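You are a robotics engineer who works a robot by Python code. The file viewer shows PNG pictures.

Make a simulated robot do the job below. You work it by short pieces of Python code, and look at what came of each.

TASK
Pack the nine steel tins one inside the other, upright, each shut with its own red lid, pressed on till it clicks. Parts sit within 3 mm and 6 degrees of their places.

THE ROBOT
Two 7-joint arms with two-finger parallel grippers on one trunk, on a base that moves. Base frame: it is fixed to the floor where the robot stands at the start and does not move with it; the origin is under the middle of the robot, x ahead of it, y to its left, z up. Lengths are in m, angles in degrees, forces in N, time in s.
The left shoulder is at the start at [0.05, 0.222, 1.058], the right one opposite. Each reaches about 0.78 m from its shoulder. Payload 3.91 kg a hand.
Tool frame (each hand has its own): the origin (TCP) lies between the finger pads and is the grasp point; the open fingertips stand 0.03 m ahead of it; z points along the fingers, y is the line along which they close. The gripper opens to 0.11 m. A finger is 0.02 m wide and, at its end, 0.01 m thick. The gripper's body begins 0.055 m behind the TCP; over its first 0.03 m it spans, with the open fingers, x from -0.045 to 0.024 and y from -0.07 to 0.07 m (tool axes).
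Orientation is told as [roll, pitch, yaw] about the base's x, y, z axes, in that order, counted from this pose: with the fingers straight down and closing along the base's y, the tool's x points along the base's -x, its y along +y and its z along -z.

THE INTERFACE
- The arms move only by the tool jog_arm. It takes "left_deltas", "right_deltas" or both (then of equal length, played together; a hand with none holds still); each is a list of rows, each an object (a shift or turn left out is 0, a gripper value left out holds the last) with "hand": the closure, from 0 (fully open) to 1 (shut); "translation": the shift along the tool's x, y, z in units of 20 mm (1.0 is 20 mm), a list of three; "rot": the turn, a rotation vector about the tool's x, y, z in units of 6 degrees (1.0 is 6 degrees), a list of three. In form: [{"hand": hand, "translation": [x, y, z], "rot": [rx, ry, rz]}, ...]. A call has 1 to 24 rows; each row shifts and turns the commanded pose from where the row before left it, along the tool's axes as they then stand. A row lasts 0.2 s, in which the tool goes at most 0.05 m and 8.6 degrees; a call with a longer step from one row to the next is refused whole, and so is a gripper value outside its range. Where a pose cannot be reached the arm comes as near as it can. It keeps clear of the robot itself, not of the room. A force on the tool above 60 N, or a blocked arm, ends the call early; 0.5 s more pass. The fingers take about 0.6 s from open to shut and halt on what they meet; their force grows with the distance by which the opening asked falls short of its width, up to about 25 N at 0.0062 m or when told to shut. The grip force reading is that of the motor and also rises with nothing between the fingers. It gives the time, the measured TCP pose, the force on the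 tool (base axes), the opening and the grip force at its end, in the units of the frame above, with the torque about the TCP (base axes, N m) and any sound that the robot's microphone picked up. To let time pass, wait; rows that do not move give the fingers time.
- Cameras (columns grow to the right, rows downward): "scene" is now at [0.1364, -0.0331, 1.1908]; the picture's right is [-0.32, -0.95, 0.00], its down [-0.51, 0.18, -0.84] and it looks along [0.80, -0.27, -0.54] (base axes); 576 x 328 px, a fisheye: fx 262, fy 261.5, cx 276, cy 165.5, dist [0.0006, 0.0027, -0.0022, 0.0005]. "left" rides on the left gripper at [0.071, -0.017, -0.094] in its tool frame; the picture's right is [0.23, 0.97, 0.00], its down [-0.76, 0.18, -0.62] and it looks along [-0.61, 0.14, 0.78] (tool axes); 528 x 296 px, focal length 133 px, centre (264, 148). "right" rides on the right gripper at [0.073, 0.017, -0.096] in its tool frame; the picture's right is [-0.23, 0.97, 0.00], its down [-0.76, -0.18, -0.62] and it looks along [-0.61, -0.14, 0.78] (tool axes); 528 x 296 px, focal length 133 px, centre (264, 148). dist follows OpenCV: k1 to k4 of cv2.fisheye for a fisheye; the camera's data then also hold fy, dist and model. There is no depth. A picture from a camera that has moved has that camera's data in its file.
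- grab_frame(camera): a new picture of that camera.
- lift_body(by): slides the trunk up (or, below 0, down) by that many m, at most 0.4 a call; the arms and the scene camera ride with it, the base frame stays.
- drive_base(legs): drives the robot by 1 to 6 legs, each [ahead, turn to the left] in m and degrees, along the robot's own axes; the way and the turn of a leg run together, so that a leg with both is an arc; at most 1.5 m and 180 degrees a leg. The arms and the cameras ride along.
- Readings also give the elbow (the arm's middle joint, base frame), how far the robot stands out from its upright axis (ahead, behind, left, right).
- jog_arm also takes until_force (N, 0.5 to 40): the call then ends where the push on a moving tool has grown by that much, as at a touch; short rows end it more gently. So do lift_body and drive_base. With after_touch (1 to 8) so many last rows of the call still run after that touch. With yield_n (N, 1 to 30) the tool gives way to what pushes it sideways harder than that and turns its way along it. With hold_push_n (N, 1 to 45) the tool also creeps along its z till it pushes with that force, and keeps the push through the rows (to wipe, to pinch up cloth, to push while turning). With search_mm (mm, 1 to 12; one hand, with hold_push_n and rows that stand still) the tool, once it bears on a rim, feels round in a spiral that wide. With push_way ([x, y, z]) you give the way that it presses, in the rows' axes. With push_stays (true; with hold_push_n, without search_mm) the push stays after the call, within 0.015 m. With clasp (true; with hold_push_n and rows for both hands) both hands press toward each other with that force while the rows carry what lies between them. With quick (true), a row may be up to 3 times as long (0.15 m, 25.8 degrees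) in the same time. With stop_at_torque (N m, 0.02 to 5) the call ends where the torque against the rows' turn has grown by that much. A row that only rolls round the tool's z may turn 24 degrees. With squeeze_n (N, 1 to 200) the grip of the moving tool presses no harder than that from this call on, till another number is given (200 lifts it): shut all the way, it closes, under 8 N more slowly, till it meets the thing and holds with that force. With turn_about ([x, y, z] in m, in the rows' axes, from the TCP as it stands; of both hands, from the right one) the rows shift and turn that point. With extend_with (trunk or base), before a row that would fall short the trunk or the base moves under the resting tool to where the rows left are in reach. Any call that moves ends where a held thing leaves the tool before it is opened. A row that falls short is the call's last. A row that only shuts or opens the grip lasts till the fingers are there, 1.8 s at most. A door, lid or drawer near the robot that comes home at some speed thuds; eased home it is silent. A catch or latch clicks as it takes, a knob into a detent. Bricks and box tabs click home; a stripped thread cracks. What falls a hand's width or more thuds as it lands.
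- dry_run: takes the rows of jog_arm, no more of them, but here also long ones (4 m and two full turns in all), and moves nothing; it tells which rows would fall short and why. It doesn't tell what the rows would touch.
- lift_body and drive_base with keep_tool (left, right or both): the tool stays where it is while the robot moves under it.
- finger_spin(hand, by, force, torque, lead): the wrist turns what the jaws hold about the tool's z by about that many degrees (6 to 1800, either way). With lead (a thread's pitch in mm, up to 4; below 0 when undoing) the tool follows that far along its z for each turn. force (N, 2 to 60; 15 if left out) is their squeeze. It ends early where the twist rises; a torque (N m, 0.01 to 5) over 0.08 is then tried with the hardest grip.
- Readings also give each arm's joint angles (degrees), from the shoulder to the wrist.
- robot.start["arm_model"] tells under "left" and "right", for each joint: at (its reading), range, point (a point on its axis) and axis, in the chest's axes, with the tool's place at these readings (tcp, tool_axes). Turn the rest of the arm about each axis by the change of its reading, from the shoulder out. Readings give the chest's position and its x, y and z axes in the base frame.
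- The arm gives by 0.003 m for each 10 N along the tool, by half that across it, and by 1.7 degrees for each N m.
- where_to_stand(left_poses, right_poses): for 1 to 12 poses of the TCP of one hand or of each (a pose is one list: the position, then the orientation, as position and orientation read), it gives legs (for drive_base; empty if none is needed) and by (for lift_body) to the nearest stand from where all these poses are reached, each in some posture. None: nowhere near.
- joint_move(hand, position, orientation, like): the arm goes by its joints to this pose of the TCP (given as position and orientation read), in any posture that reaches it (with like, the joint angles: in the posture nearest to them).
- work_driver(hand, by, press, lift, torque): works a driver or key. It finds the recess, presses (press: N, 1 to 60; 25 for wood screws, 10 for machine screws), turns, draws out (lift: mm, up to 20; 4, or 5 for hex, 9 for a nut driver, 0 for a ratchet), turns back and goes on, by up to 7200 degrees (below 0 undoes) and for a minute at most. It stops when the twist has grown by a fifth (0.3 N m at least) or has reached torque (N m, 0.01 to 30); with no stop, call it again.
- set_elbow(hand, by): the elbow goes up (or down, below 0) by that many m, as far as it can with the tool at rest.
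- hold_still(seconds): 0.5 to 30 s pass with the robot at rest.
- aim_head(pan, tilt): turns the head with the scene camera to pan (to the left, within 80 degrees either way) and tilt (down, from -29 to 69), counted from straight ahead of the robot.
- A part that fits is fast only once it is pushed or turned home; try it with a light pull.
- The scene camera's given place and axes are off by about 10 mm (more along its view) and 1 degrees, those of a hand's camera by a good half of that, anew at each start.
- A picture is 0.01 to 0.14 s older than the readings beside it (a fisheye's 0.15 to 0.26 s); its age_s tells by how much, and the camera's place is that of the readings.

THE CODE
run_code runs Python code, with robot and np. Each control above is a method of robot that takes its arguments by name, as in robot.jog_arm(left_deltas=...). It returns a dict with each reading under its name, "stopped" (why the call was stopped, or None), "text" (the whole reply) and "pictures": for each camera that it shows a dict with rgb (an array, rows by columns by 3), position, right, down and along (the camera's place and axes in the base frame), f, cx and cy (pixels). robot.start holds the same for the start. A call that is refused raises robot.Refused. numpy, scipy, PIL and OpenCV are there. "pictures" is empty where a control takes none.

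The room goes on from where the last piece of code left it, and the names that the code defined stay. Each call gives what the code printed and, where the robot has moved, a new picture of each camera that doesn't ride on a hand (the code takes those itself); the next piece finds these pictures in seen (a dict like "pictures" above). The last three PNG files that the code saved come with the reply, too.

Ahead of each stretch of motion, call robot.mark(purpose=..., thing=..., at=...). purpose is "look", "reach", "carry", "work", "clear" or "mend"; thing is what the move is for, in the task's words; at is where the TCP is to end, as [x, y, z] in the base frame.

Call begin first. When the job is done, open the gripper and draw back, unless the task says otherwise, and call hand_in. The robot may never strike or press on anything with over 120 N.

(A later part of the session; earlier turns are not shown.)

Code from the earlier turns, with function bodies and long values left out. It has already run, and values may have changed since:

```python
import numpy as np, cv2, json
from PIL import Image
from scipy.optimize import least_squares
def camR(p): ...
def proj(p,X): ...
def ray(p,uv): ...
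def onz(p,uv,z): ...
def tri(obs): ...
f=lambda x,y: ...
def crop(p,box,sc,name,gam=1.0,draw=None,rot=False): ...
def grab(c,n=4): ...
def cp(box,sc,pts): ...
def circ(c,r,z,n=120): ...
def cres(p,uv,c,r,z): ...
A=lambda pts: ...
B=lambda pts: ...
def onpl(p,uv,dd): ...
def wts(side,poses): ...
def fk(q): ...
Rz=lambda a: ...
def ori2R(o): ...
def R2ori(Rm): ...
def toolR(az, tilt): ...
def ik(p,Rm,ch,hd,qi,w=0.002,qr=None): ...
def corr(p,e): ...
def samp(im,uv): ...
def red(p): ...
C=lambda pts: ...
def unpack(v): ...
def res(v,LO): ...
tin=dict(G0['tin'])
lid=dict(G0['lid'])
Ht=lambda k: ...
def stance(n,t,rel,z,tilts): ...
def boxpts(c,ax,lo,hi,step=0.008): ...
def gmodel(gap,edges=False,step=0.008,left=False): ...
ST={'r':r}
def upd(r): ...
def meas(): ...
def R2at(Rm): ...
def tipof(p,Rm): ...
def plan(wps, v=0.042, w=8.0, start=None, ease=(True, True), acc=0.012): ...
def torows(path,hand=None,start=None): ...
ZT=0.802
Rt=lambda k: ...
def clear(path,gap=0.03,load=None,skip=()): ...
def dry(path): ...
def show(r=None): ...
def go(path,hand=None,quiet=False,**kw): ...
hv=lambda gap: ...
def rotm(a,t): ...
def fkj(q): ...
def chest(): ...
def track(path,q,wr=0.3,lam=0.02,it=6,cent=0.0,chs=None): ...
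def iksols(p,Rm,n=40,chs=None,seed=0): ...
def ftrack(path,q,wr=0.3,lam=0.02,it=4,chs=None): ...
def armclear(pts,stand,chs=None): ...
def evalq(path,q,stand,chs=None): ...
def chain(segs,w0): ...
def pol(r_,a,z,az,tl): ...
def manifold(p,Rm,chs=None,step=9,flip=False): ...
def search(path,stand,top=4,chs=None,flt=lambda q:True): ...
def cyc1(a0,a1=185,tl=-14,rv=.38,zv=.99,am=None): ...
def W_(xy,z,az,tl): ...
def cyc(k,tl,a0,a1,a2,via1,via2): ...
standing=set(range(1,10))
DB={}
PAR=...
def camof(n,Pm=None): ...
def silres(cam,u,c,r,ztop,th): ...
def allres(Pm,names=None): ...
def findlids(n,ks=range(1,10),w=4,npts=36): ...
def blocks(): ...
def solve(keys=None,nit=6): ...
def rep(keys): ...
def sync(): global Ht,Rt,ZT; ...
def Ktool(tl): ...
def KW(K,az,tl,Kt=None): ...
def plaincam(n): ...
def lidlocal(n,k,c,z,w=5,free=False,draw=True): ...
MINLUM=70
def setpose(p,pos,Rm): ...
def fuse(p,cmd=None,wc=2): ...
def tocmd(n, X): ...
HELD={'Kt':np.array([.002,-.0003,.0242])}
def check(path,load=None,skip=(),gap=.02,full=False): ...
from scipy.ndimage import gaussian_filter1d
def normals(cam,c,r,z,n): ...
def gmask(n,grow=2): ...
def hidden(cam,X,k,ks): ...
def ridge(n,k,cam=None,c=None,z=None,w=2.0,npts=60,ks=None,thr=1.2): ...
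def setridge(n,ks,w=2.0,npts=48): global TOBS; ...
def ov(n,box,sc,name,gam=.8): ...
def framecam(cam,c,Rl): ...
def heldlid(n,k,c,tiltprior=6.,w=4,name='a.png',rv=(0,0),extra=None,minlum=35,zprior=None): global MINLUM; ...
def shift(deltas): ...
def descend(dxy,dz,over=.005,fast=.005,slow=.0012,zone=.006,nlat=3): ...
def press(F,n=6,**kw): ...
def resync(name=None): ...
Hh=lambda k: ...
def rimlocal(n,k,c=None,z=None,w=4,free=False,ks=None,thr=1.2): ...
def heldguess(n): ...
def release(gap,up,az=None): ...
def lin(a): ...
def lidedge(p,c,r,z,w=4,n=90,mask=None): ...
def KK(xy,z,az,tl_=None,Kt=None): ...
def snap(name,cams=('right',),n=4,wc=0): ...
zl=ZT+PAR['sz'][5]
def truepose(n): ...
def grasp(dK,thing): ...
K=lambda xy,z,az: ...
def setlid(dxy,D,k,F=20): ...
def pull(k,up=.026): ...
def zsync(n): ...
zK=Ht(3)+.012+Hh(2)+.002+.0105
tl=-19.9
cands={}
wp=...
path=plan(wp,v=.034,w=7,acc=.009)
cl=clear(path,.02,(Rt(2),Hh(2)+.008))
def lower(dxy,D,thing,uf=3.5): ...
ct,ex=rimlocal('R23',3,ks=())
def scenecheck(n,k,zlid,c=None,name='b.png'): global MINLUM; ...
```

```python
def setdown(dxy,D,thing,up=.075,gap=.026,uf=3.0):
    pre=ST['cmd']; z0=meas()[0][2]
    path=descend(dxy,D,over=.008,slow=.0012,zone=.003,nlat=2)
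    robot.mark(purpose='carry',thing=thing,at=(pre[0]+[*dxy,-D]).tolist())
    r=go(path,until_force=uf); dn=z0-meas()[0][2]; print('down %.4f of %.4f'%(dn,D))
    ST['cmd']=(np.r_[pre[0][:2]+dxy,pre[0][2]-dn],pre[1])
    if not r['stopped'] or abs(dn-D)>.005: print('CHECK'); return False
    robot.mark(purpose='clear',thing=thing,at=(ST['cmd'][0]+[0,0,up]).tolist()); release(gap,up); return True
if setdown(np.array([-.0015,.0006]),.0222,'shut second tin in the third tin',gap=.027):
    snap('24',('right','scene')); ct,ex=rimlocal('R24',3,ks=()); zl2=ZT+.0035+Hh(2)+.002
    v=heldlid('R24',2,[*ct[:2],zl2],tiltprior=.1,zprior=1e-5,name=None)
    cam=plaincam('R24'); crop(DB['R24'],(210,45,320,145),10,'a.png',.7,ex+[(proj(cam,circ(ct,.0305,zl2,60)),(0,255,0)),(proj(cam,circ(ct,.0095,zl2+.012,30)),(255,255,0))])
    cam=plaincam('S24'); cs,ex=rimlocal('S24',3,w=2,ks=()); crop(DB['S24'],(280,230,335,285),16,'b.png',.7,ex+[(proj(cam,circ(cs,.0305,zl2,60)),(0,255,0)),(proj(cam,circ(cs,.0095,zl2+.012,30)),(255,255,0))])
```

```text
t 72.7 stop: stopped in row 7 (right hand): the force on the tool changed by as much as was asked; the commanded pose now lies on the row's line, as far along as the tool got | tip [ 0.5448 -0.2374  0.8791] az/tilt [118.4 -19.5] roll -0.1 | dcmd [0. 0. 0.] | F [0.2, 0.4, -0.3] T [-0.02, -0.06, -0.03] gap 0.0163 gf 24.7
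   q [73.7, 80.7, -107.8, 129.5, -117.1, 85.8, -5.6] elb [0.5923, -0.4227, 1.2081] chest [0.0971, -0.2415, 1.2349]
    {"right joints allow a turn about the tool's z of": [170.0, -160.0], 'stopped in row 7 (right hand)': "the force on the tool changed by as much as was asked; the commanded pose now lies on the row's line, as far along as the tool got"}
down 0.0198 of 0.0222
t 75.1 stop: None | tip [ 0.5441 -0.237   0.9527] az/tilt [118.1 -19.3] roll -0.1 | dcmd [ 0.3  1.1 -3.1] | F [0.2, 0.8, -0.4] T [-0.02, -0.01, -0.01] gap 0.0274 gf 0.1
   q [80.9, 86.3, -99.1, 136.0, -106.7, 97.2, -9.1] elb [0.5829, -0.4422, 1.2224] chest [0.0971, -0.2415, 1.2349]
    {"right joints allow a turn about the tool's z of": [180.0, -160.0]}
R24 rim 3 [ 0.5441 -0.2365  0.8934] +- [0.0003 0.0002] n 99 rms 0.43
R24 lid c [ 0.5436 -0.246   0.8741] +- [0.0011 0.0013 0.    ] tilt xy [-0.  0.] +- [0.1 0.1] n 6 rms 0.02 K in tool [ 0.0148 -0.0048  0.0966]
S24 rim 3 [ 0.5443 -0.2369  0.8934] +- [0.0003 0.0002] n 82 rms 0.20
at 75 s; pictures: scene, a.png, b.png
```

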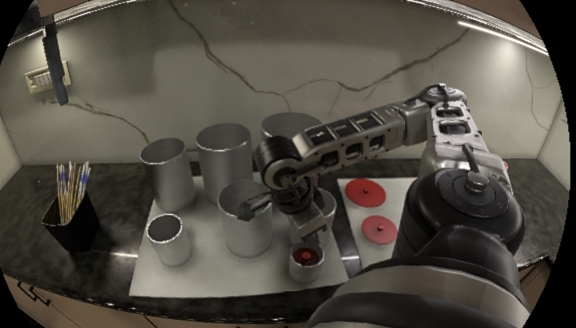

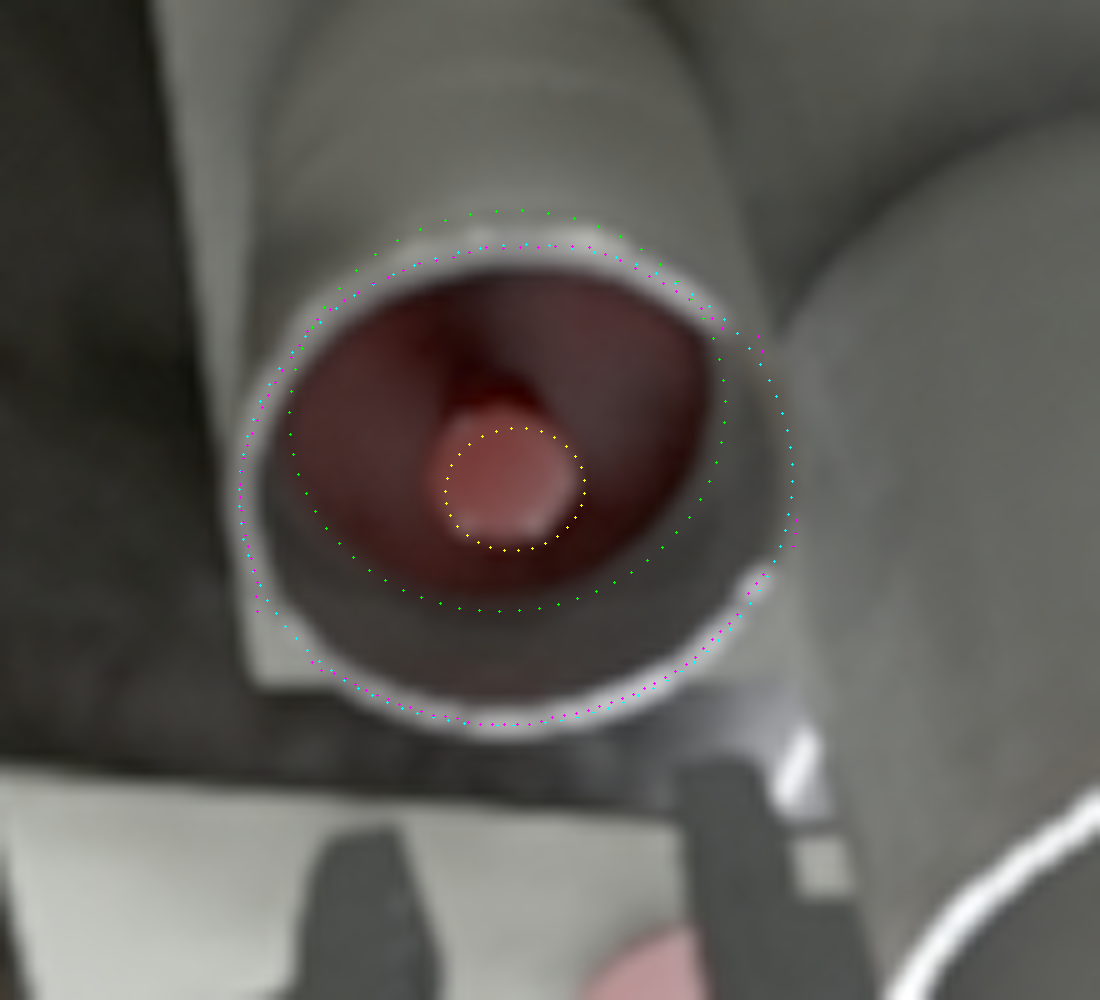

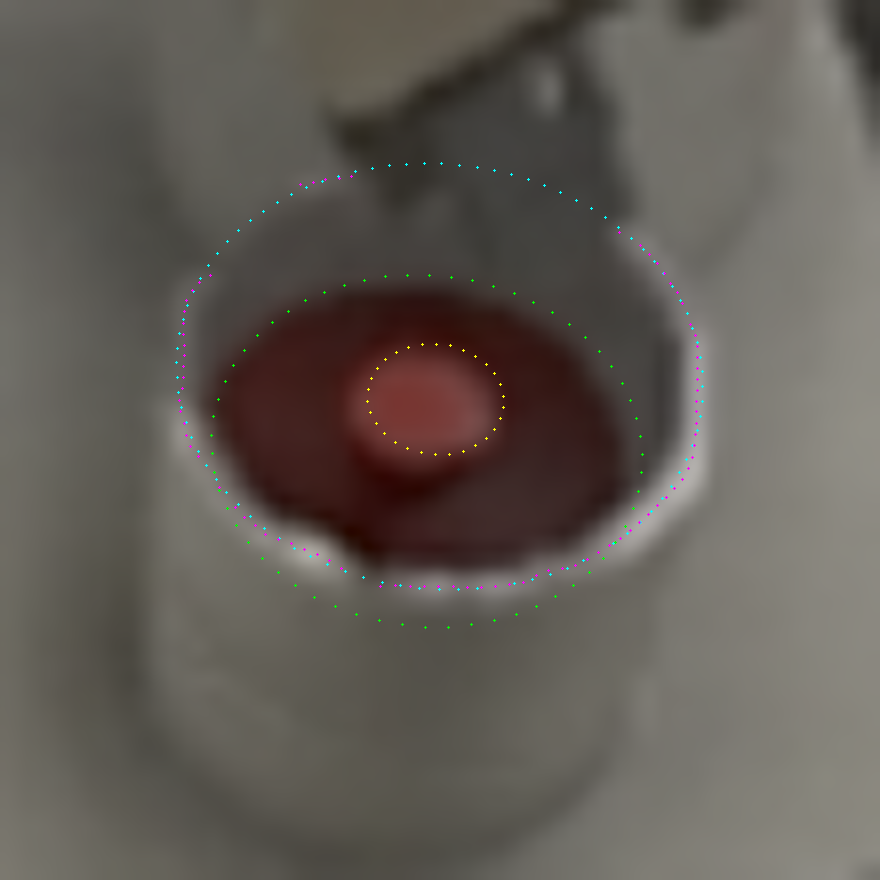

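```python
def knobedge(n,c,z,r=.0095,cam=None,w=3):
    cam=cam or plaincam(n); a=DB[n]['rgb'].astype(np.float32); ch=a[...,0]*.6+a[...,1]*.4; c=np.array(c[:2])
    for w_ in(w,1.5):
        X,U,N,ok=normals(cam,c,r,z,48); s=np.arange(-w_-1,w_+1.01,.25); G=U[:,None]+N[:,None]*s[None,:,None]; pr=samp(ch,G); u=[]
        for i in np.where(ok)[0]:
            g=-gaussian_filter1d(pr[i],2,order=1); j=4+np.argmax(g[4:-4])
            if g[j]>.8 and 4<j<len(s)-5: u.append(U[i]+N[i]*s[j])
        u=np.array(u); s_=least_squares(lambda v:cres(cam,u,v[:2],v[2],z),[*c,r],loss='soft_l1',f_scale=.3,x_scale=.01); c=s_.x[:2]; r=s_.x[2]
    return np.r_[c,z],r,u
def seat(k,views,zk=None):
    # offset of tin k's knob from the rim of tin k+1, per view, and by crossing the views
    zk=zk or ZT+.0035+Hh(k)+.002+.012; A_=[];b_=[]; ims=[]
    for n in views:
        ct,ex=rimlocal(n,k+1,w=3,ks=()); cam=plaincam(n); ck,rk,u=knobedge(n,ct,zk); d_=(ck-ct)[:2]; vdir=ck-cam['position']; g=vdir[:2]/vdir[2]
        print('   ',n,'offset mm',(d_*1000).round(1),'knob r %.4f'%rk,len(u),'view slope',g.round(2))
        A_+=[[1,0,-g[0]],[0,1,-g[1]]]; b_+=list(d_)
        U=ex[0][0]; m=U.mean(0); h=int(np.ptp(U,axis=0).max()*.6); x0,y0=max(0,int(m[0]-h)),max(0,int(m[1]-h))
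        im=crop(DB[n],(x0,y0,x0+2*h,y0+2*h),max(2,int(400/h)),None,.7,ex+[(u,(255,0,0)),(proj(cam,circ(ct,.0095,zk,30)),(255,255,0)),(proj(cam,circ(ct,Rt(k),zk-.012,60)),(0,255,0))]); ims.append(cv2.resize(im,(760,760)))
    A_.append([0,0,.3]); b_.append(0); x=np.linalg.lstsq(np.array(A_),np.array(b_),rcond=None)[0]; print('   crossed offset mm',(x*1000).round(1)); Image.fromarray(np.hstack(ims)).save('a.png'); return x
off=seat(2,['R24','S24'])
cam=plaincam('R22'); ub=cp((205,50),9,[(362,255),(410,222),(470,204),(520,201),(575,208),(622,226),(672,270),(705,325)])
print('bottom in R22',least_squares(lambda v:cres(cam,ub,v[:2],v[2],.9592-.0555),[.545,-.237,.03]).x,least_squares(lambda v:cres(cam,ub,v[:2],.0293,.9592-.0555),[.545,-.237]).x)
```

```text
R24 rim 3 [ 0.5441 -0.2365  0.8934] +- [0.0003 0.0002] n 99 rms 0.43
    R24 offset mm [-2.1  1.5] knob r 0.0097 48 view slope [-0.24  0.67]
S24 rim 3 [ 0.5443 -0.2369  0.8934] +- [0.0003 0.0002] n 82 rms 0.20
    S24 offset mm [-1.7  2. ] knob r 0.0095 48 view slope [-0.69  0.09]
   crossed offset mm [-2.2  2.   0.7]
bottom in R22 [ 0.5452 -0.2378  0.0302] [ 0.5452 -0.2367]
at 75 s; pictures: a.png
```

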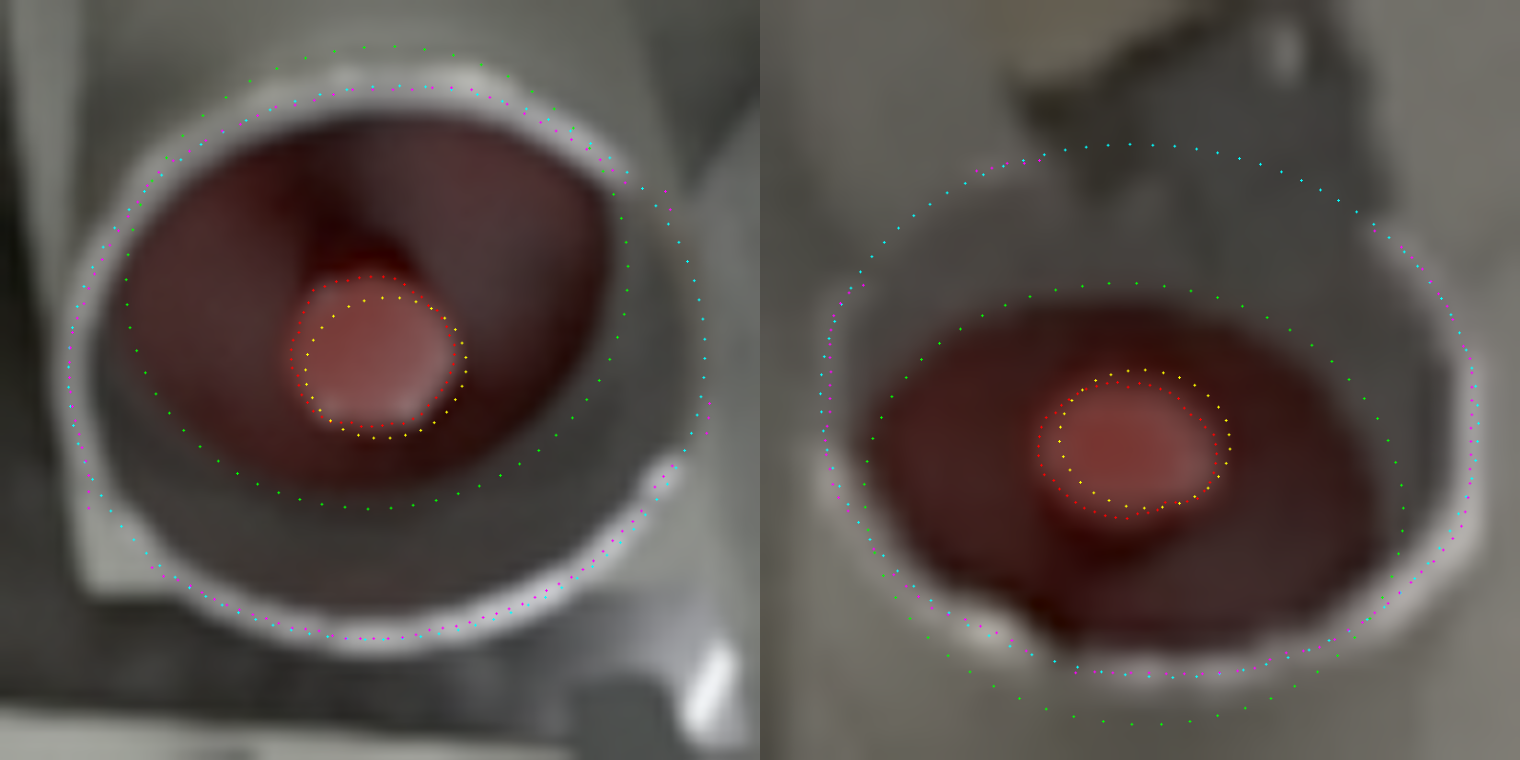

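```python
p_,R_=DB['R24']['tcp']; ct,_=rimlocal('R24',3,ks=()); zk=ZT+.0035+Hh(2)+.002+.012+off[2]
Kw=np.r_[ct[:2]+off[:2],zk-.0015]; dK=Kw-(p_+R_@HELD['Kt']); print(dK)
D=-dK[2]; fr=[.06,.16,.30,.46,.61,.74,.85,.93,.98,1]
path=shift([np.r_[dK[:2]*min(1,(i+1)/3),-D*x] for i,x in enumerate(fr)])
robot.mark(purpose='mend',thing='centre the second tin in the third',at=path[-1][0].tolist())
r=upd(robot.jog_arm(right_deltas=torows(path)+[{'hand':1.0}])); ST['cmd']=path[-1][:2]; show()
snap('25',('right','scene'))
def relrim(n,k):
    ct,ex=rimlocal(n,k,ks=()); g=heldguess(n); print('   lid-rim mm',((g-ct)*1000).round(1)); return g-ct,ex
d25,ex=relrim('R25',3); crop(DB['R25'],(210,85,320,175),9,'a.png',.7,ex); scenecheck('S25',2,heldguess('R25')[2])
```

```text
R24 rim 3 [ 0.5441 -0.2365  0.8934] +- [0.0003 0.0002] n 99 rms 0.43
[-0.001   0.     -0.0728]
t 77.8 stop: None | tip [ 0.542  -0.2383  0.8818] az/tilt [118.2 -19.7] roll -0.1 | dcmd [-0.9 -0.2 -1.3] | F [0.0, -0.4, 0.3] T [0.01, 0.04, 0.02] gap 0.0166 gf 24.7
   q [71.3, 80.9, -104.8, 129.9, -117.0, 86.6, -5.4] elb [0.5901, -0.4224, 1.208] chest [0.0971, -0.2415, 1.235]
    {"right joints allow a turn about the tool's z of": [170.0, -160.0]}
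R25 rim 3 [ 0.5438 -0.2376  0.8934] +- [0.0003 0.0002] n 57 rms 0.40
   lid-rim mm [ -2.7   1.8 -17.2]
scene lid [ 0.5451 -0.2371  0.0304] 0
S25 rim 3 [ 0.544  -0.2364  0.8934] +- [0.0004 0.0004] n 70 rms 0.41
at 78 s; pictures: scene, a.png, b.png
```

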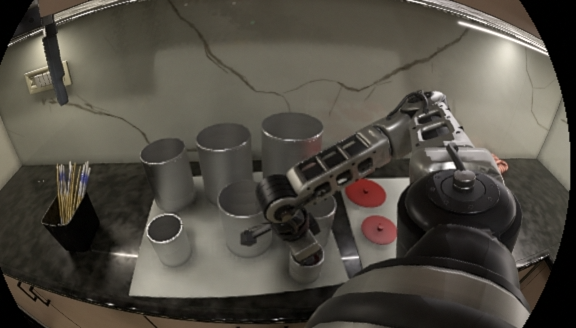

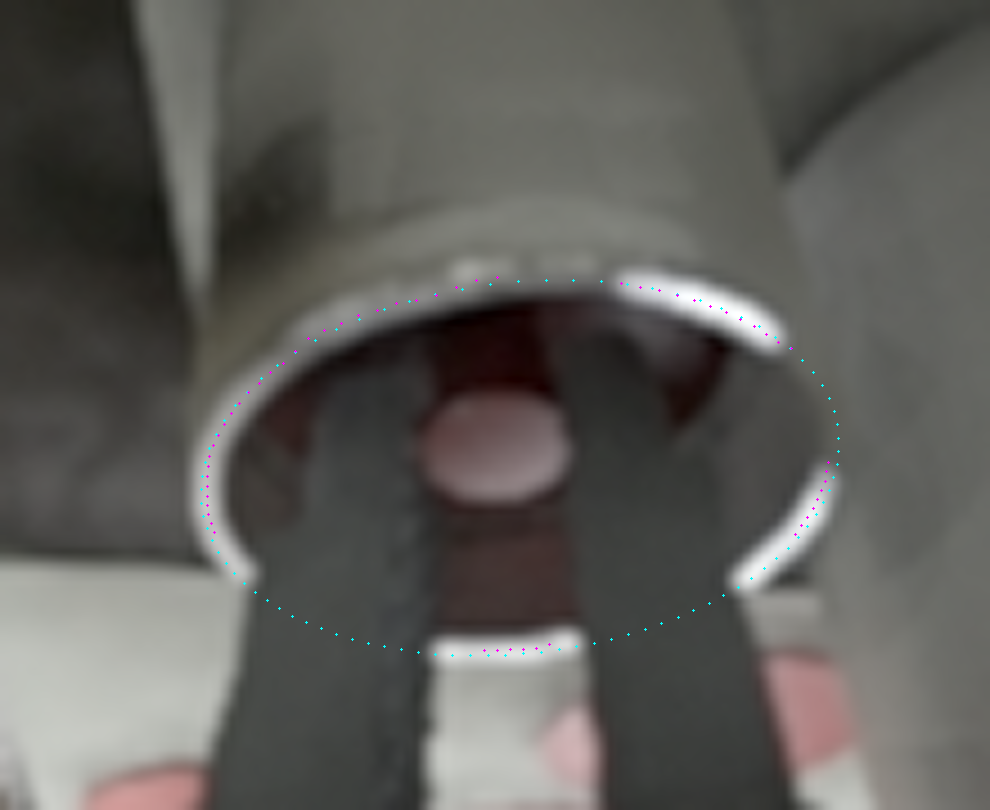

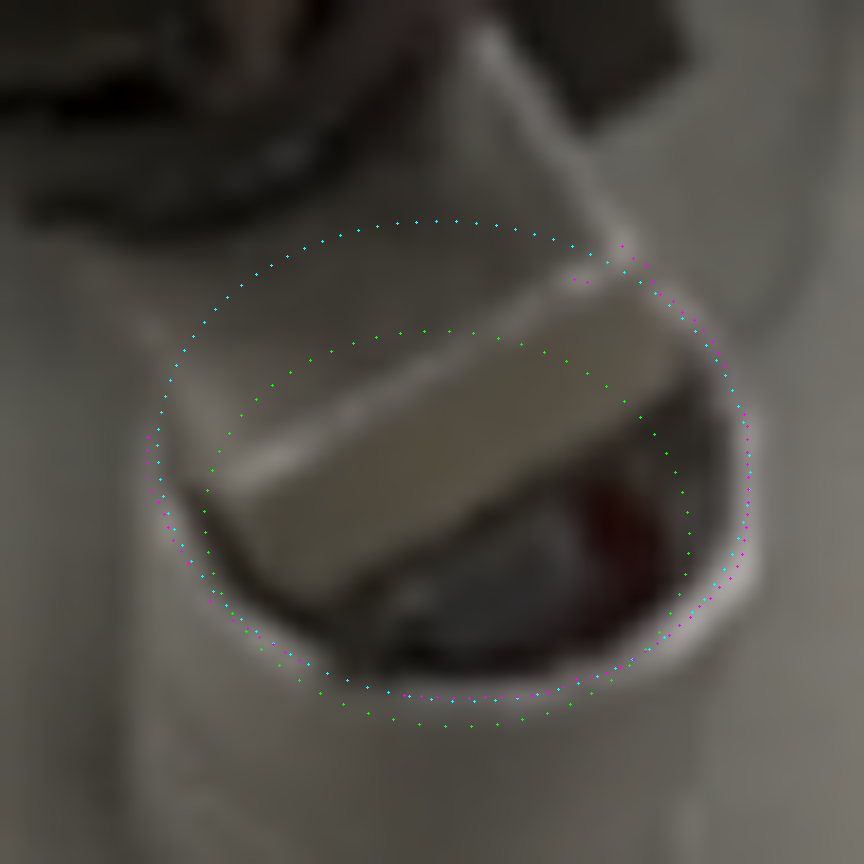

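```python
o25=seat(2,['R25'],zk=zk)
d_=-(o25[:2]+off[:2])/2; print(d_)
path=shift([[0,0,.002],[*(d_*.5),.0035],[*d_,.0035],[*d_,.0015],[*d_,0],[*d_,-.0004],[*d_,-.0004]])
robot.mark(purpose='mend',thing='centre the second tin in the third',at=path[-1][0].tolist())
r=go(path); snap('26'); d26,ex=relrim('R26',3); o26=seat(2,['R26'],zk=zk)
```

```text
R25 rim 3 [ 0.5438 -0.2376  0.8934] +- [0.0003 0.0002] n 57 rms 0.40
    R25 offset mm [-3.1  2. ] knob r 0.0091 48 view slope [-0.45  1.24]
   crossed offset mm [-3.1  2.   0. ]
[ 0.0027 -0.002 ]
t 79.3 stop: None | tip [ 0.5466 -0.2403  0.8824] az/tilt [118.2 -19.7] roll 0.0 | dcmd [ 1.  -0.2 -0.3] | F [0.3, 0.4, 0.5] T [0.0, 0.01, 0.02] gap 0.0167 gf 24.6
   q [71.2, 81.6, -104.6, 129.5, -117.1, 86.3, -6.4] elb [0.5891, -0.4263, 1.2112] chest [0.0971, -0.2415, 1.235]
    {"right joints allow a turn about the tool's z of": [180.0, -160.0]}
R26 rim 3 [ 0.5449 -0.2386  0.8934] +- [0.0001 0.0002] n 69 rms 0.23
   lid-rim mm [  0.9   0.7 -16.1]
R26 rim 3 [ 0.5449 -0.2386  0.8934] +- [0.0001 0.0002] n 69 rms 0.23
    R26 offset mm [ 1.  -0.6] knob r 0.0092 48 view slope [-0.45  1.23]
   crossed offset mm [ 1.  -0.6 -0. ]
at 79 s; pictures: scene, a.png
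```

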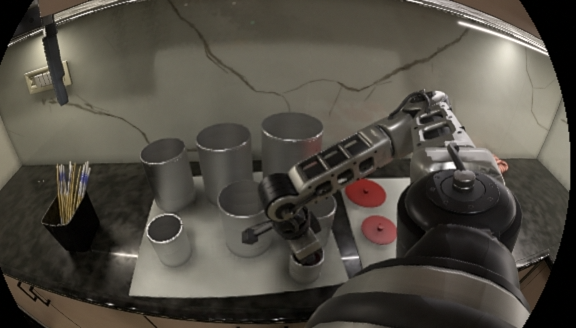

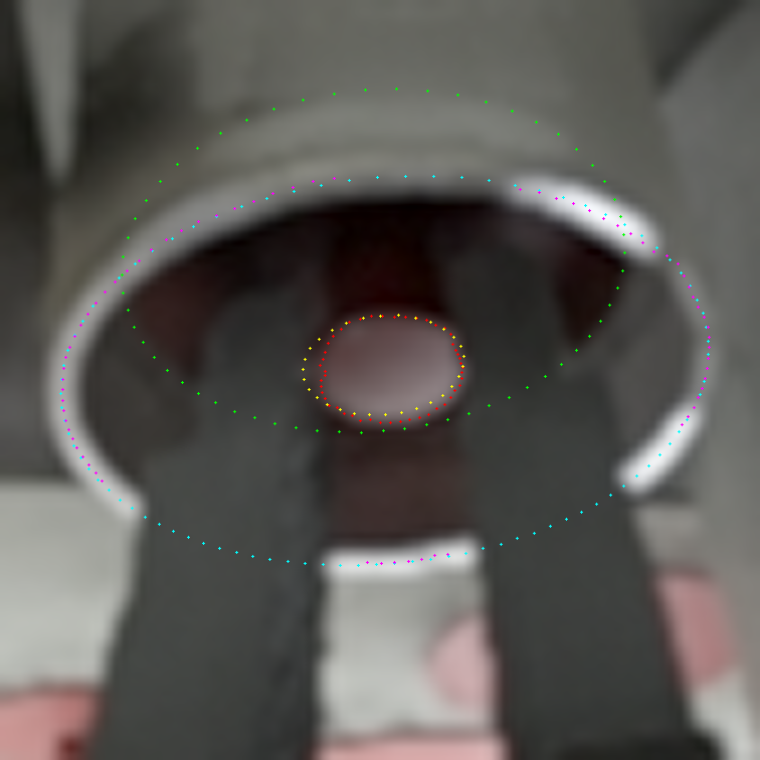

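```python
robot.mark(purpose='clear',thing='second tin, centred in the third',at=(ST['cmd'][0]+[0,0,.06]).tolist())
release(.027,.06); snap('27',('right','scene')); off=seat(2,['R27','S27'])
ct,_=rimlocal('S27',3,ks=()); print(tin[3])
def tryc(wp,segs,k,load=None):
    path=plan(wp,v=.042,w=8,acc=.013); e=check(path,gap=.034)
    p2=chain(segs,wp[-1]); e2=evalq(p2,e['q1'],standing); print('   then',e2['err'],e2['marg'],e2['mj'],e2['ac'],e2['q1'],e2['dq'],clear(p2,.024,skip=(k,k+1))); return path
for tl,a0,a1,a2 in((10,100,105,90),(0,90,105,95),(10,140,120,90),(10,60,100,90),(0,40,90,90)):
    print(tl,a0,a1,a2)
    wp=[(.56,-.34,.965,(118+a0)/2,tl/2-5),KK(lid[3]+[.004,.02],.895,a0),KK(lid[3],zl+.0105+.033,a0)]
    tryc(wp,[[KK(lid[3],zl+.0105,a0)],[KK(lid[3]+[.005,.01],.88,a0),(.555,-.38,.94,(a0+a1)/2,tl),KK(tin[3],.945,a1),KK(tin[3],Ht(3)+.012,a1)],[KK(tin[3]+[-.005,.005],.96,a1),(.50,-.10,1.0,(a1+a2)/2,tl),KK(tin[4],1.03,a2),KK(tin[4],Ht(3)+.015,a2)],[KK(tin[4],1.0,a2)]],3)
```

```text
t 81.4 stop: None | tip [ 0.5452 -0.2411  0.9425] az/tilt [118.1 -19.6] roll -0.0 | dcmd [-0.3 -1.  -0.1] | F [-0.1, 0.6, -0.6] T [-0.01, 0.01, -0.02] gap 0.0274 gf 0.0
   q [76.9, 86.5, -97.6, 135.4, -108.8, 95.4, -9.2] elb [0.582, -0.4468, 1.2217] chest [0.0971, -0.2415, 1.2349]
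    {"right joints allow a turn about the tool's z of": [180.0, -160.0]}
R27 rim 3 [ 0.5448 -0.239   0.8934] +- [0.0002 0.0002] n 103 rms 0.38
    R27 offset mm [ 1.7 -1.1] knob r 0.0099 48 view slope [-0.28  0.72]
S27 rim 3 [ 0.5444 -0.2369  0.8934] +- [0.0003 0.0003] n 76 rms 0.31
    S27 offset mm [ 2.  -0.5] knob r 0.0096 48 view slope [-0.7   0.09]
   crossed offset mm [ 1.5 -0.5  0.6]
S27 rim 3 [ 0.5444 -0.2369  0.8934] +- [0.0003 0.0003] n 76 rms 0.31
[ 0.5451 -0.2371]
10 100 105 90
n 12 err 0.0001 marg 0.0 (6, 2) arm 0.161 ('tin6', 0) qend [75, 146, -127, 108, -77, 43, -95] dq 14.0 | {'tin5': (0.025, 'fin', 1)} | every row is in reach
   then 0.0001 0.8 (3, 2) (np.float64(0.107), 'tin6', 24) [74, 42, -70, 87, -104, 88, 10] 12.0 {'tin5': (0.025, 'fin2', 11), 'table': (0.01, 'fin2', 1)}
0 90 105 95
n 12 err 0.0001 marg 0.0 (7, 2) arm 0.161 ('tin6', 0) qend [75, 145, -127, 115, -98, 44, -63] dq 12.0 | {'tin5': (0.025, 'fin', 0)} | every row is in reach
   then 0.0001 1.3 (3, 2) (np.float64(0.121), 'tin6', 24) [82, 36, -82, 77, -97, 92, 3] 13.0 {'tin5': (0.027, 'fin2', 11), 'table': (0.011, 'fin2', 1)}
10 140 120 90
n 12 err 0.0001 marg 0.0 (8, 2) arm 0.162 ('tin6', 0) qend [83, 146, -124, 106, -86, 58, -128] dq 19.0 | {'tin5': (0.025, 'fin', 1)} | every row is in reach
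   then 0.0001 0.8 (0, 2) (np.float64(0.12), 'tin6', 24) [85, 44, -88, 87, -95, 79, 12] 14.0 {'tin5': (0.023, 'fin2', 11), 'table': (0.01, 'fin2', 1)}
10 60 100 90
n 13 err 0.0001 marg 0.0 (7, 2) arm 0.159 ('tin6', 0) qend [69, 145, -130, 112, -78, 29, -53] dq 19.0 | {'tin5': (0.024, 'fin', 1)} | every row is in reach
   then 0.0001 0.7 (3, 2) (np.float64(0.097), 'tin6', 24) [69, 40, -63, 87, -108, 92, 9] 11.0 {'tin5': (0.026, 'fin2', 11), 'table': (0.01, 'fin2', 1)}
0 40 90 90
n 15 err 0.0001 marg 0.0 (10, 2) arm 0.158 ('tin6', 0) qend [75, 145, -127, 115, -98, 44, -13] dq 12.0 | {'tin5': (0.024, 'fin', 1)} | every row is in reach
   then 0.0001 1.3 (3, 2) (np.float64(0.119), 'tin6', 24) [81, 36, -80, 77, -98, 93, 8] 13.0 {'tin5': (0.029, 'fin2', 11), 'table': (0.011, 'fin2', 1)}
at 81 s; pictures: scene, a.png
```

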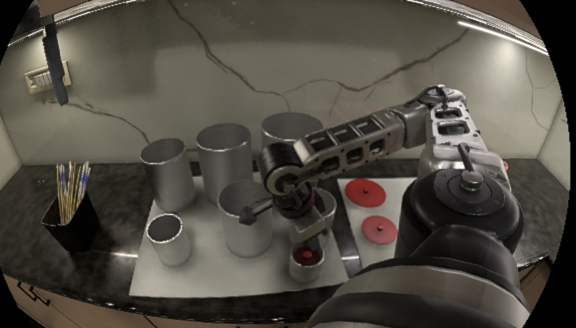

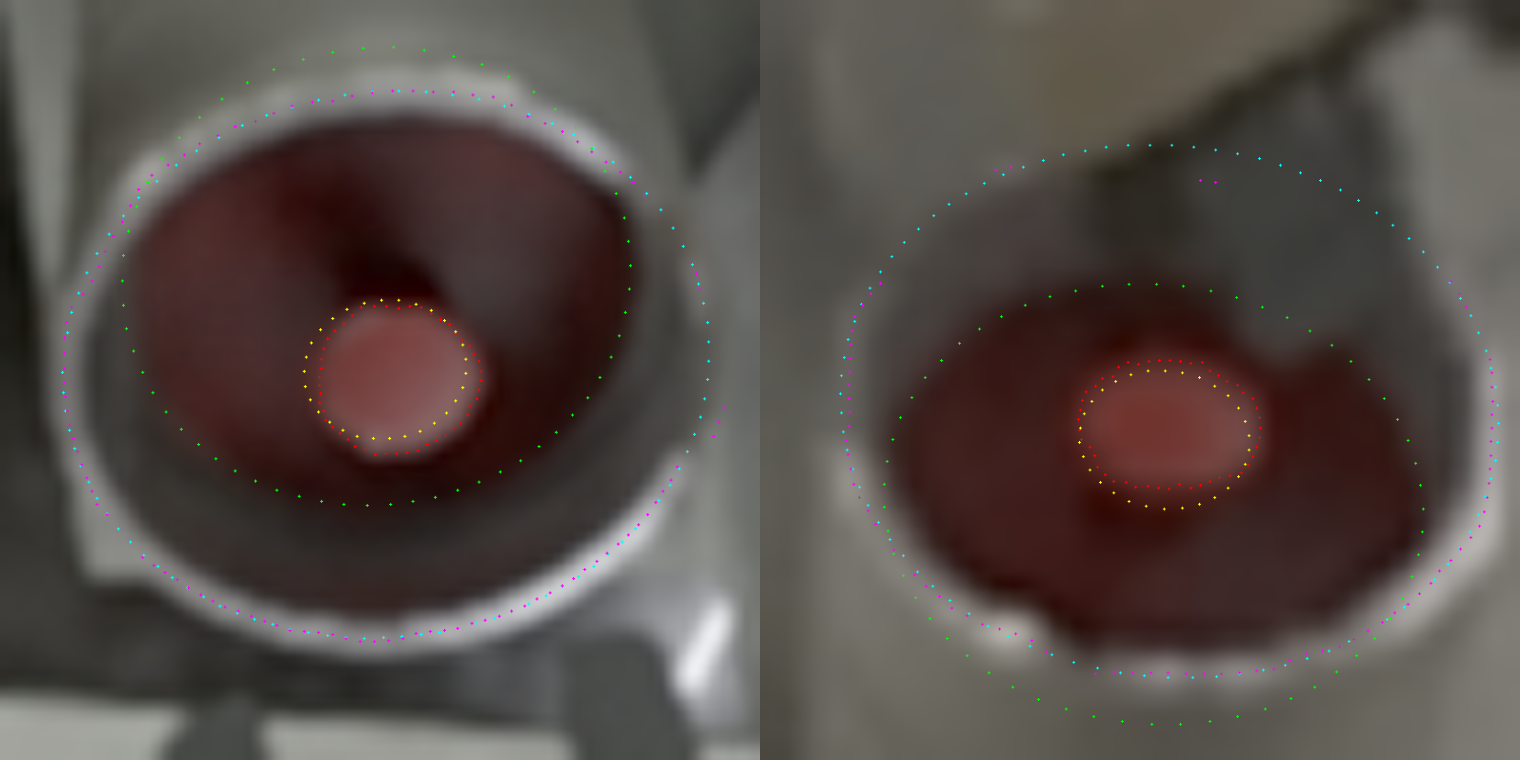

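```python
seat(1,['R17'],zk=ZT+.0035+Hh(1)+.0147)
tin[3]=np.array([.5447,-.2372]); PAR['t3']=tin[3].copy()
tl,a0=10,75
wp=[(.548,-.33,.965,100,-8),KK(lid[3]+[.004,.02],.895,a0+2),KK(lid[3],zl+.0105+.033,a0)]
path=plan(wp,v=.042,w=8,acc=.013); e=check(path,gap=.034)
robot.mark(purpose='reach',thing='knob of the third red lid',at=path[-1][0].tolist())
go(path,hand=hv(.034)); snap('28')
def locate(n,k,others):
    c=lidlocal(n,k,lid[k],zl,w=7); print('lid',k,c,'map',lid[k],'free',lidlocal(n,k,c[0],zl,free=True,draw=False))
    for j in others:
        try: print('   other',j,lidlocal(n,j,lid[j],zl,free=True,draw=False),lid[j])
        except Exception as e_: print('   other',j,'none')
    p_,R_=DB[n]['tcp']; dK=np.r_[c[0][:2],ZL+.0105]-(p_+R_@Ktool(tl)); print('dK',dK); return dK
ZL=.8197; zl=ZL
dK=locate('R28',3,(5,9))
```

```text
R17 rim 2 [0.6526 0.1358 0.8681] +- [0.0001 0.0002] n 88 rms 0.15
    R17 offset mm [0.8 0. ] knob r 0.0096 48 view slope [-0.6  -0.09]
   crossed offset mm [ 0.8  0.  -0. ]
n 12 err 0.0001 marg 0.0 (6, 2) arm 0.160 ('tin6', 0) qend [71, 146, -129, 110, -75, 34, -70] dq 17.0 | {'tin5': (0.027, 'fin', 0)} | every row is in reach
t 84.3 stop: None | tip [ 0.5295 -0.5369  0.853 ] az/tilt [75.  10.2] roll -0.2 | dcmd [ 0.3  0.6 -3.2] | F [0.1, 1.1, 0.0] T [-0.01, 0.03, 0.01] gap 0.0343 gf 0.1
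   q [62.5, 139.0, -130.8, 109.8, -62.0, 24.8, -78.2] elb [0.3806, -0.5946, 1.3213] chest [0.0977, -0.2416, 1.2324]
    {"right joints allow a turn about the tool's z of": [360.0, -100.0]}
lid 3 (array([ 0.5282, -0.537 ,  0.8197]), 70, 0.17) map [ 0.5289 -0.5387] free (array([ 0.5282, -0.5371,  0.8191]), 70, 0.16)
   other 5 (array([ 0.685 , -0.4534,  0.8184]), 22, 0.06) [ 0.6853 -0.4536]
   other 9 (array([ 0.6703, -0.6133,  0.82  ]), 68, 0.1) [ 0.6712 -0.6148]
dK [-0.0018  0.0011 -0.0286]
at 84 s; pictures: scene, a.png
```

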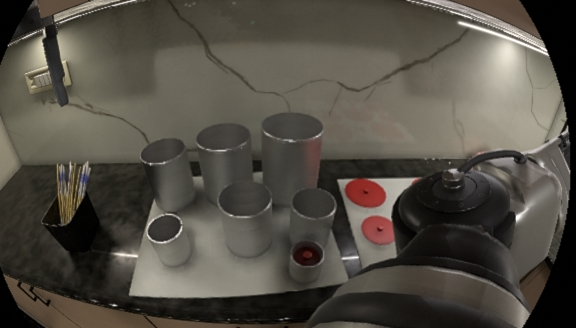

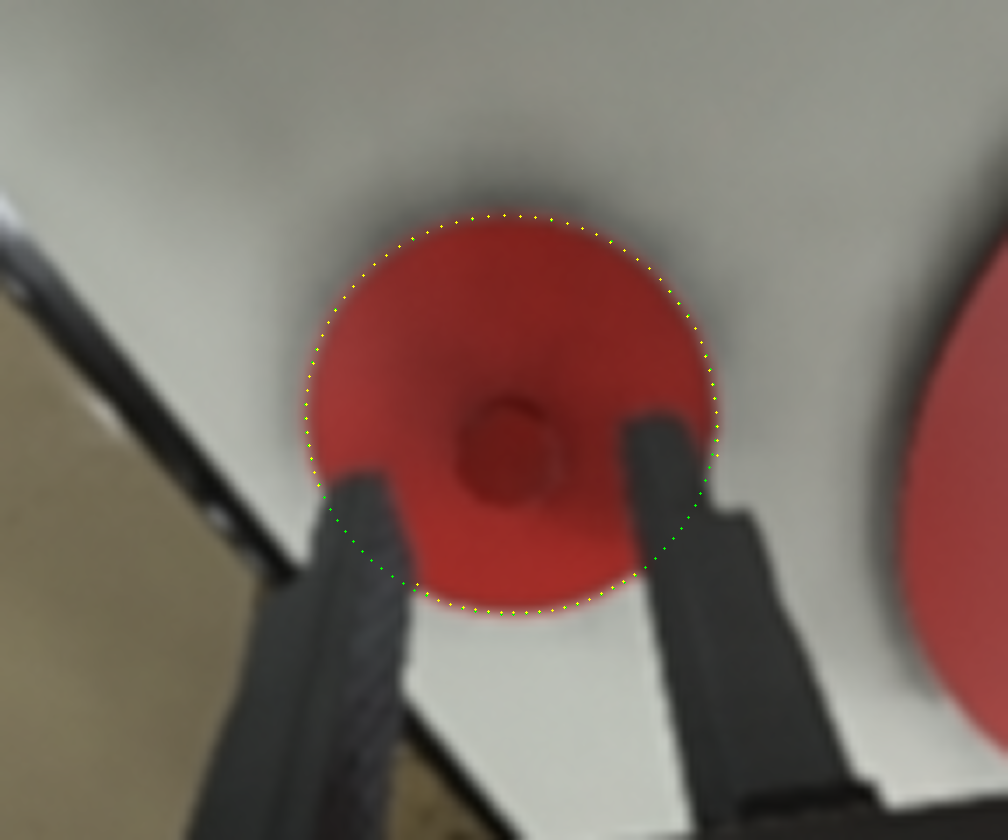

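```python
def afterg(n,k):
    global tl
    HELD['Kt']=Ktool(tl); v=heldlid(n,k,heldguess(n)); c=lidlocal(n,k,v[:2],ZL,draw=False); p_,R_=DB[n]['tcp']
    k1=R_.T@(c[0]+[0,0,.0105]-p_); k2=R_.T@(v[:3]+[0,0,.0105]-p_); HELD['Kt']=(k1+k2)/2; HELD['Rg']=R_; print('Kt',k1,k2,'true tilt',R2at(R_))
r=grasp(dK,'knob of the third red lid'); snap('29'); afterg('R29',3)
if .014<r['right_finger_gap']<.02:
    wp=[K(lid[3]+[.003,.008],.875,77),(.55,-.39,.94,88,tl),K(tin[3]+[0,-.03],.945,98),K(tin[3],Ht(3)+.012+.033,100)]
    path=plan(wp,v=.042,w=8,acc=.013); e=check(path,load=(Rt(3),.012)); cl=clear(path,.02,(Rt(3),.012))
    if min([v[0] for k,v in cl.items() if k not in('table',)]+[1])>.012 and 'every' in dry(path):
        robot.mark(purpose='carry',thing='third red lid to the third tin',at=path[-1][0].tolist())
        go(path); snap('30',('right','scene'))
        ct,ex=rimlocal('R30',3,ks=()); v=heldlid('R30',3,heldguess('R30'),extra=ex); print(heldguess('R30'),DB['R30']['raw'][0]-ST['cmd'][0])
        scenecheck('S30',3,heldguess('R30')[2],c=tin[3]) if False else crop(DB['S30'],(275,215,340,285),12,'b.png',.8)
```

```text
t 86.5 stop: None | tip [ 0.5287 -0.5355  0.8252] az/tilt [75.  10.2] roll -0.2 | dcmd [ 1.3  0.9 -2.4] | F [0.7, 0.5, 0.0] T [0.0, -0.01, -0.02] gap 0.0163 gf 24.9
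   q [66.4, 135.3, -136.5, 106.9, -62.8, 21.3, -77.8] elb [0.3961, -0.598, 1.3013] chest [0.0977, -0.2416, 1.2326]
    {"right joints allow a turn about the tool's z of": [360.0, -100.0]}
R29 lid c [ 0.5277 -0.5371  0.8199] +- [0.0001 0.0001 0.0002] tilt xy [ 0.3 -0.2] +- [0.5 0.5] n 80 rms 0.08 K in tool [-0.0003 -0.0005  0.0247]
Kt [-0.0003 -0.0005  0.0249] [-0.0002 -0.0005  0.0247] true tilt (np.float64(75.05717973306051), np.float64(10.16197483071376))
n 12 err 0.0001 marg 5.3 (2, 2) arm 0.139 ('cab', 11) qend [14, 117, -53, 136, -94, 36, -12] dq 12.0 | {'tin3': (0.028, 'load', 11), 'tin5': (0.018, 'load', 10), 'table': (0.026, 'fin2', 0)} | every row is in reach
t 89.3 stop: None | tip [ 0.5474 -0.2352  0.9337] az/tilt [99.9 10.5] roll -0.2 | dcmd [ 2.5  0.5 -0.2] | F [-0.2, 0.3, 0.0] T [0.04, -0.04, 0.0] gap 0.0163 gf 25.7
   q [10.8, 117.6, -51.7, 135.1, -93.4, 33.5, -12.3] elb [0.5374, -0.4735, 1.3591] chest [0.0968, -0.2422, 1.2354]
    {"right joints allow a turn about the tool's z of": [180.0, -160.0]}
Traceback (most recent call last):
  File "code61", line 13, in <module>
    ct,ex=rimlocal('R30',3,ks=()); v=heldlid('R30',3,heldguess('R30'),extra=ex); print(heldguess('R30'),DB['R30']['raw'][0]-ST['cmd'][0])
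          ~~~~~~~~^^^^^^^^^^^^^^^
  File "code42", line 8, in rimlocal
    sdv=np.sqrt(np.diag(np.linalg.inv(s_.jac.T@s_.jac)))*max(np.std(s_.fun),.3)*2
                        ~~~~~~~~~~~~~^^^^^^^^^^^^^^^^^
numpy.linalg.LinAlgError: Singular matrix
at 89 s; pictures: scene, a.png
```

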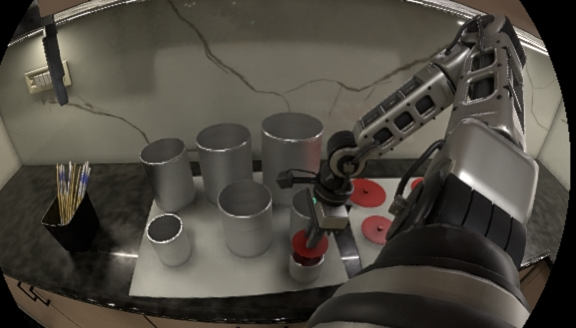

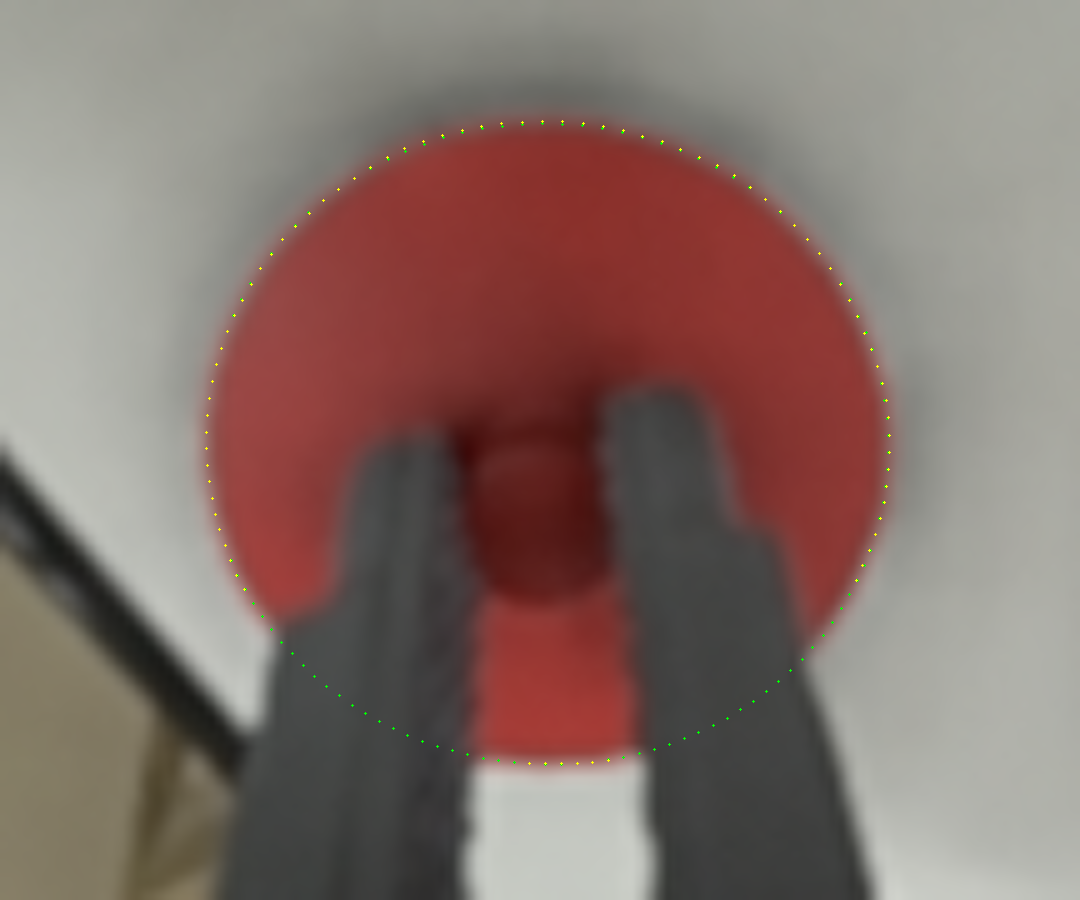

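```python
cam=plaincam('R30'); ex=[(proj(cam,circ(tin[3],Rt(3)-.002,Ht(3)-.0005,90)),(0,255,255)),(proj(cam,circ(tin[3],Rt(3)-.001,ZT,90)),(255,0,255))]
v=heldlid('R30',3,heldguess('R30'),extra=ex); print(heldguess('R30'),DB['R30']['raw'][0]-ST['cmd'][0])
crop(DB['R30'],(0,0,528,296),3,'c.png',.8,[(proj(cam,circ(tin[k],Rt(k)-.002,Ht(k)-.0005,90)),(0,255,0)) for k in (3,5,6)])
rimlocal('R30',5,ks=()); rimlocal('R30',6,ks=()); print(tin[5],tin[6])
def scenelid(n,k,c,kr,name='b.png'):
    global MINLUM
    cam=plaincam(n); r=PAR['sz'][4]+PAR['sz'][1]*(k-1); MINLUM=25; zlid=c[2]; cc=c[:2]
    for w_ in(3,1.5):
        u=lidedge(cam,cc,r,zlid,w=w_,n=90)
        s_=least_squares(lambda v:silres(cam,u,v[:2],v[2],zlid,.001),[*cc,r],loss='soft_l1',f_scale=.3,x_scale=.01); cc=s_.x[:2]
    MINLUM=70; print('scene lid',s_.x,len(u))
    ct,ex=rimlocal(n,kr,w=2.5,ks=()); U=np.r_[ex[0][0],u]; m=(U.max(0)+U.min(0))/2; h=int(np.ptp(U,axis=0).max()*.65)
    g=(np.r_[cc,zlid]-cam['position'])[:2]; g/=np.linalg.norm(g); d_=cc-ct[:2]
    print('   scene lid-rim mm',(d_*1000).round(1),'along view %.1f'%(d_@g*1000),'left %.1f'%((g[0]*d_[1]-g[1]*d_[0])*1000),'view dir',g.round(2))
    crop(DB[n],(int(m[0]-h),int(m[1]-h),int(m[0]+h),int(m[1]+h)),int(450/h),name,.8,ex+[(u,(255,255,0)),(proj(cam,circ(cc,s_.x[2],zlid,60)),(0,255,0))]); return d_,g
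scenelid('S30',3,heldguess('R30'),3)
```

```text
R30 lid c [ 0.5468 -0.2366  0.9233] +- [0.0002 0.0001 0.0016] tilt xy [ 1.  -5.1] +- [2.3 2.8] n 51 rms 0.17 K in tool [-0.001  -0.001   0.0283]
[ 0.5464 -0.2366  0.9269] [ 0.0017  0.0004 -0.0015]
R30 rim 5 [ 0.6546 -0.2472  0.9441] +- [0.0001 0.0001] n 85 rms 0.27
Traceback (most recent call last):
  File "code62", line 5, in <module>
    rimlocal('R30',5,ks=()); rimlocal('R30',6,ks=()); print(tin[5],tin[6])
                             ~~~~~~~~^^^^^^^^^^^^^^^
  File "code42", line 8, in rimlocal
    sdv=np.sqrt(np.diag(np.linalg.inv(s_.jac.T@s_.jac)))*max(np.std(s_.fun),.3)*2
                        ~~~~~~~~~~~~~^^^^^^^^^^^^^^^^^
numpy.linalg.LinAlgError: Singular matrix
at 89 s; pictures: a.png, c.png
```

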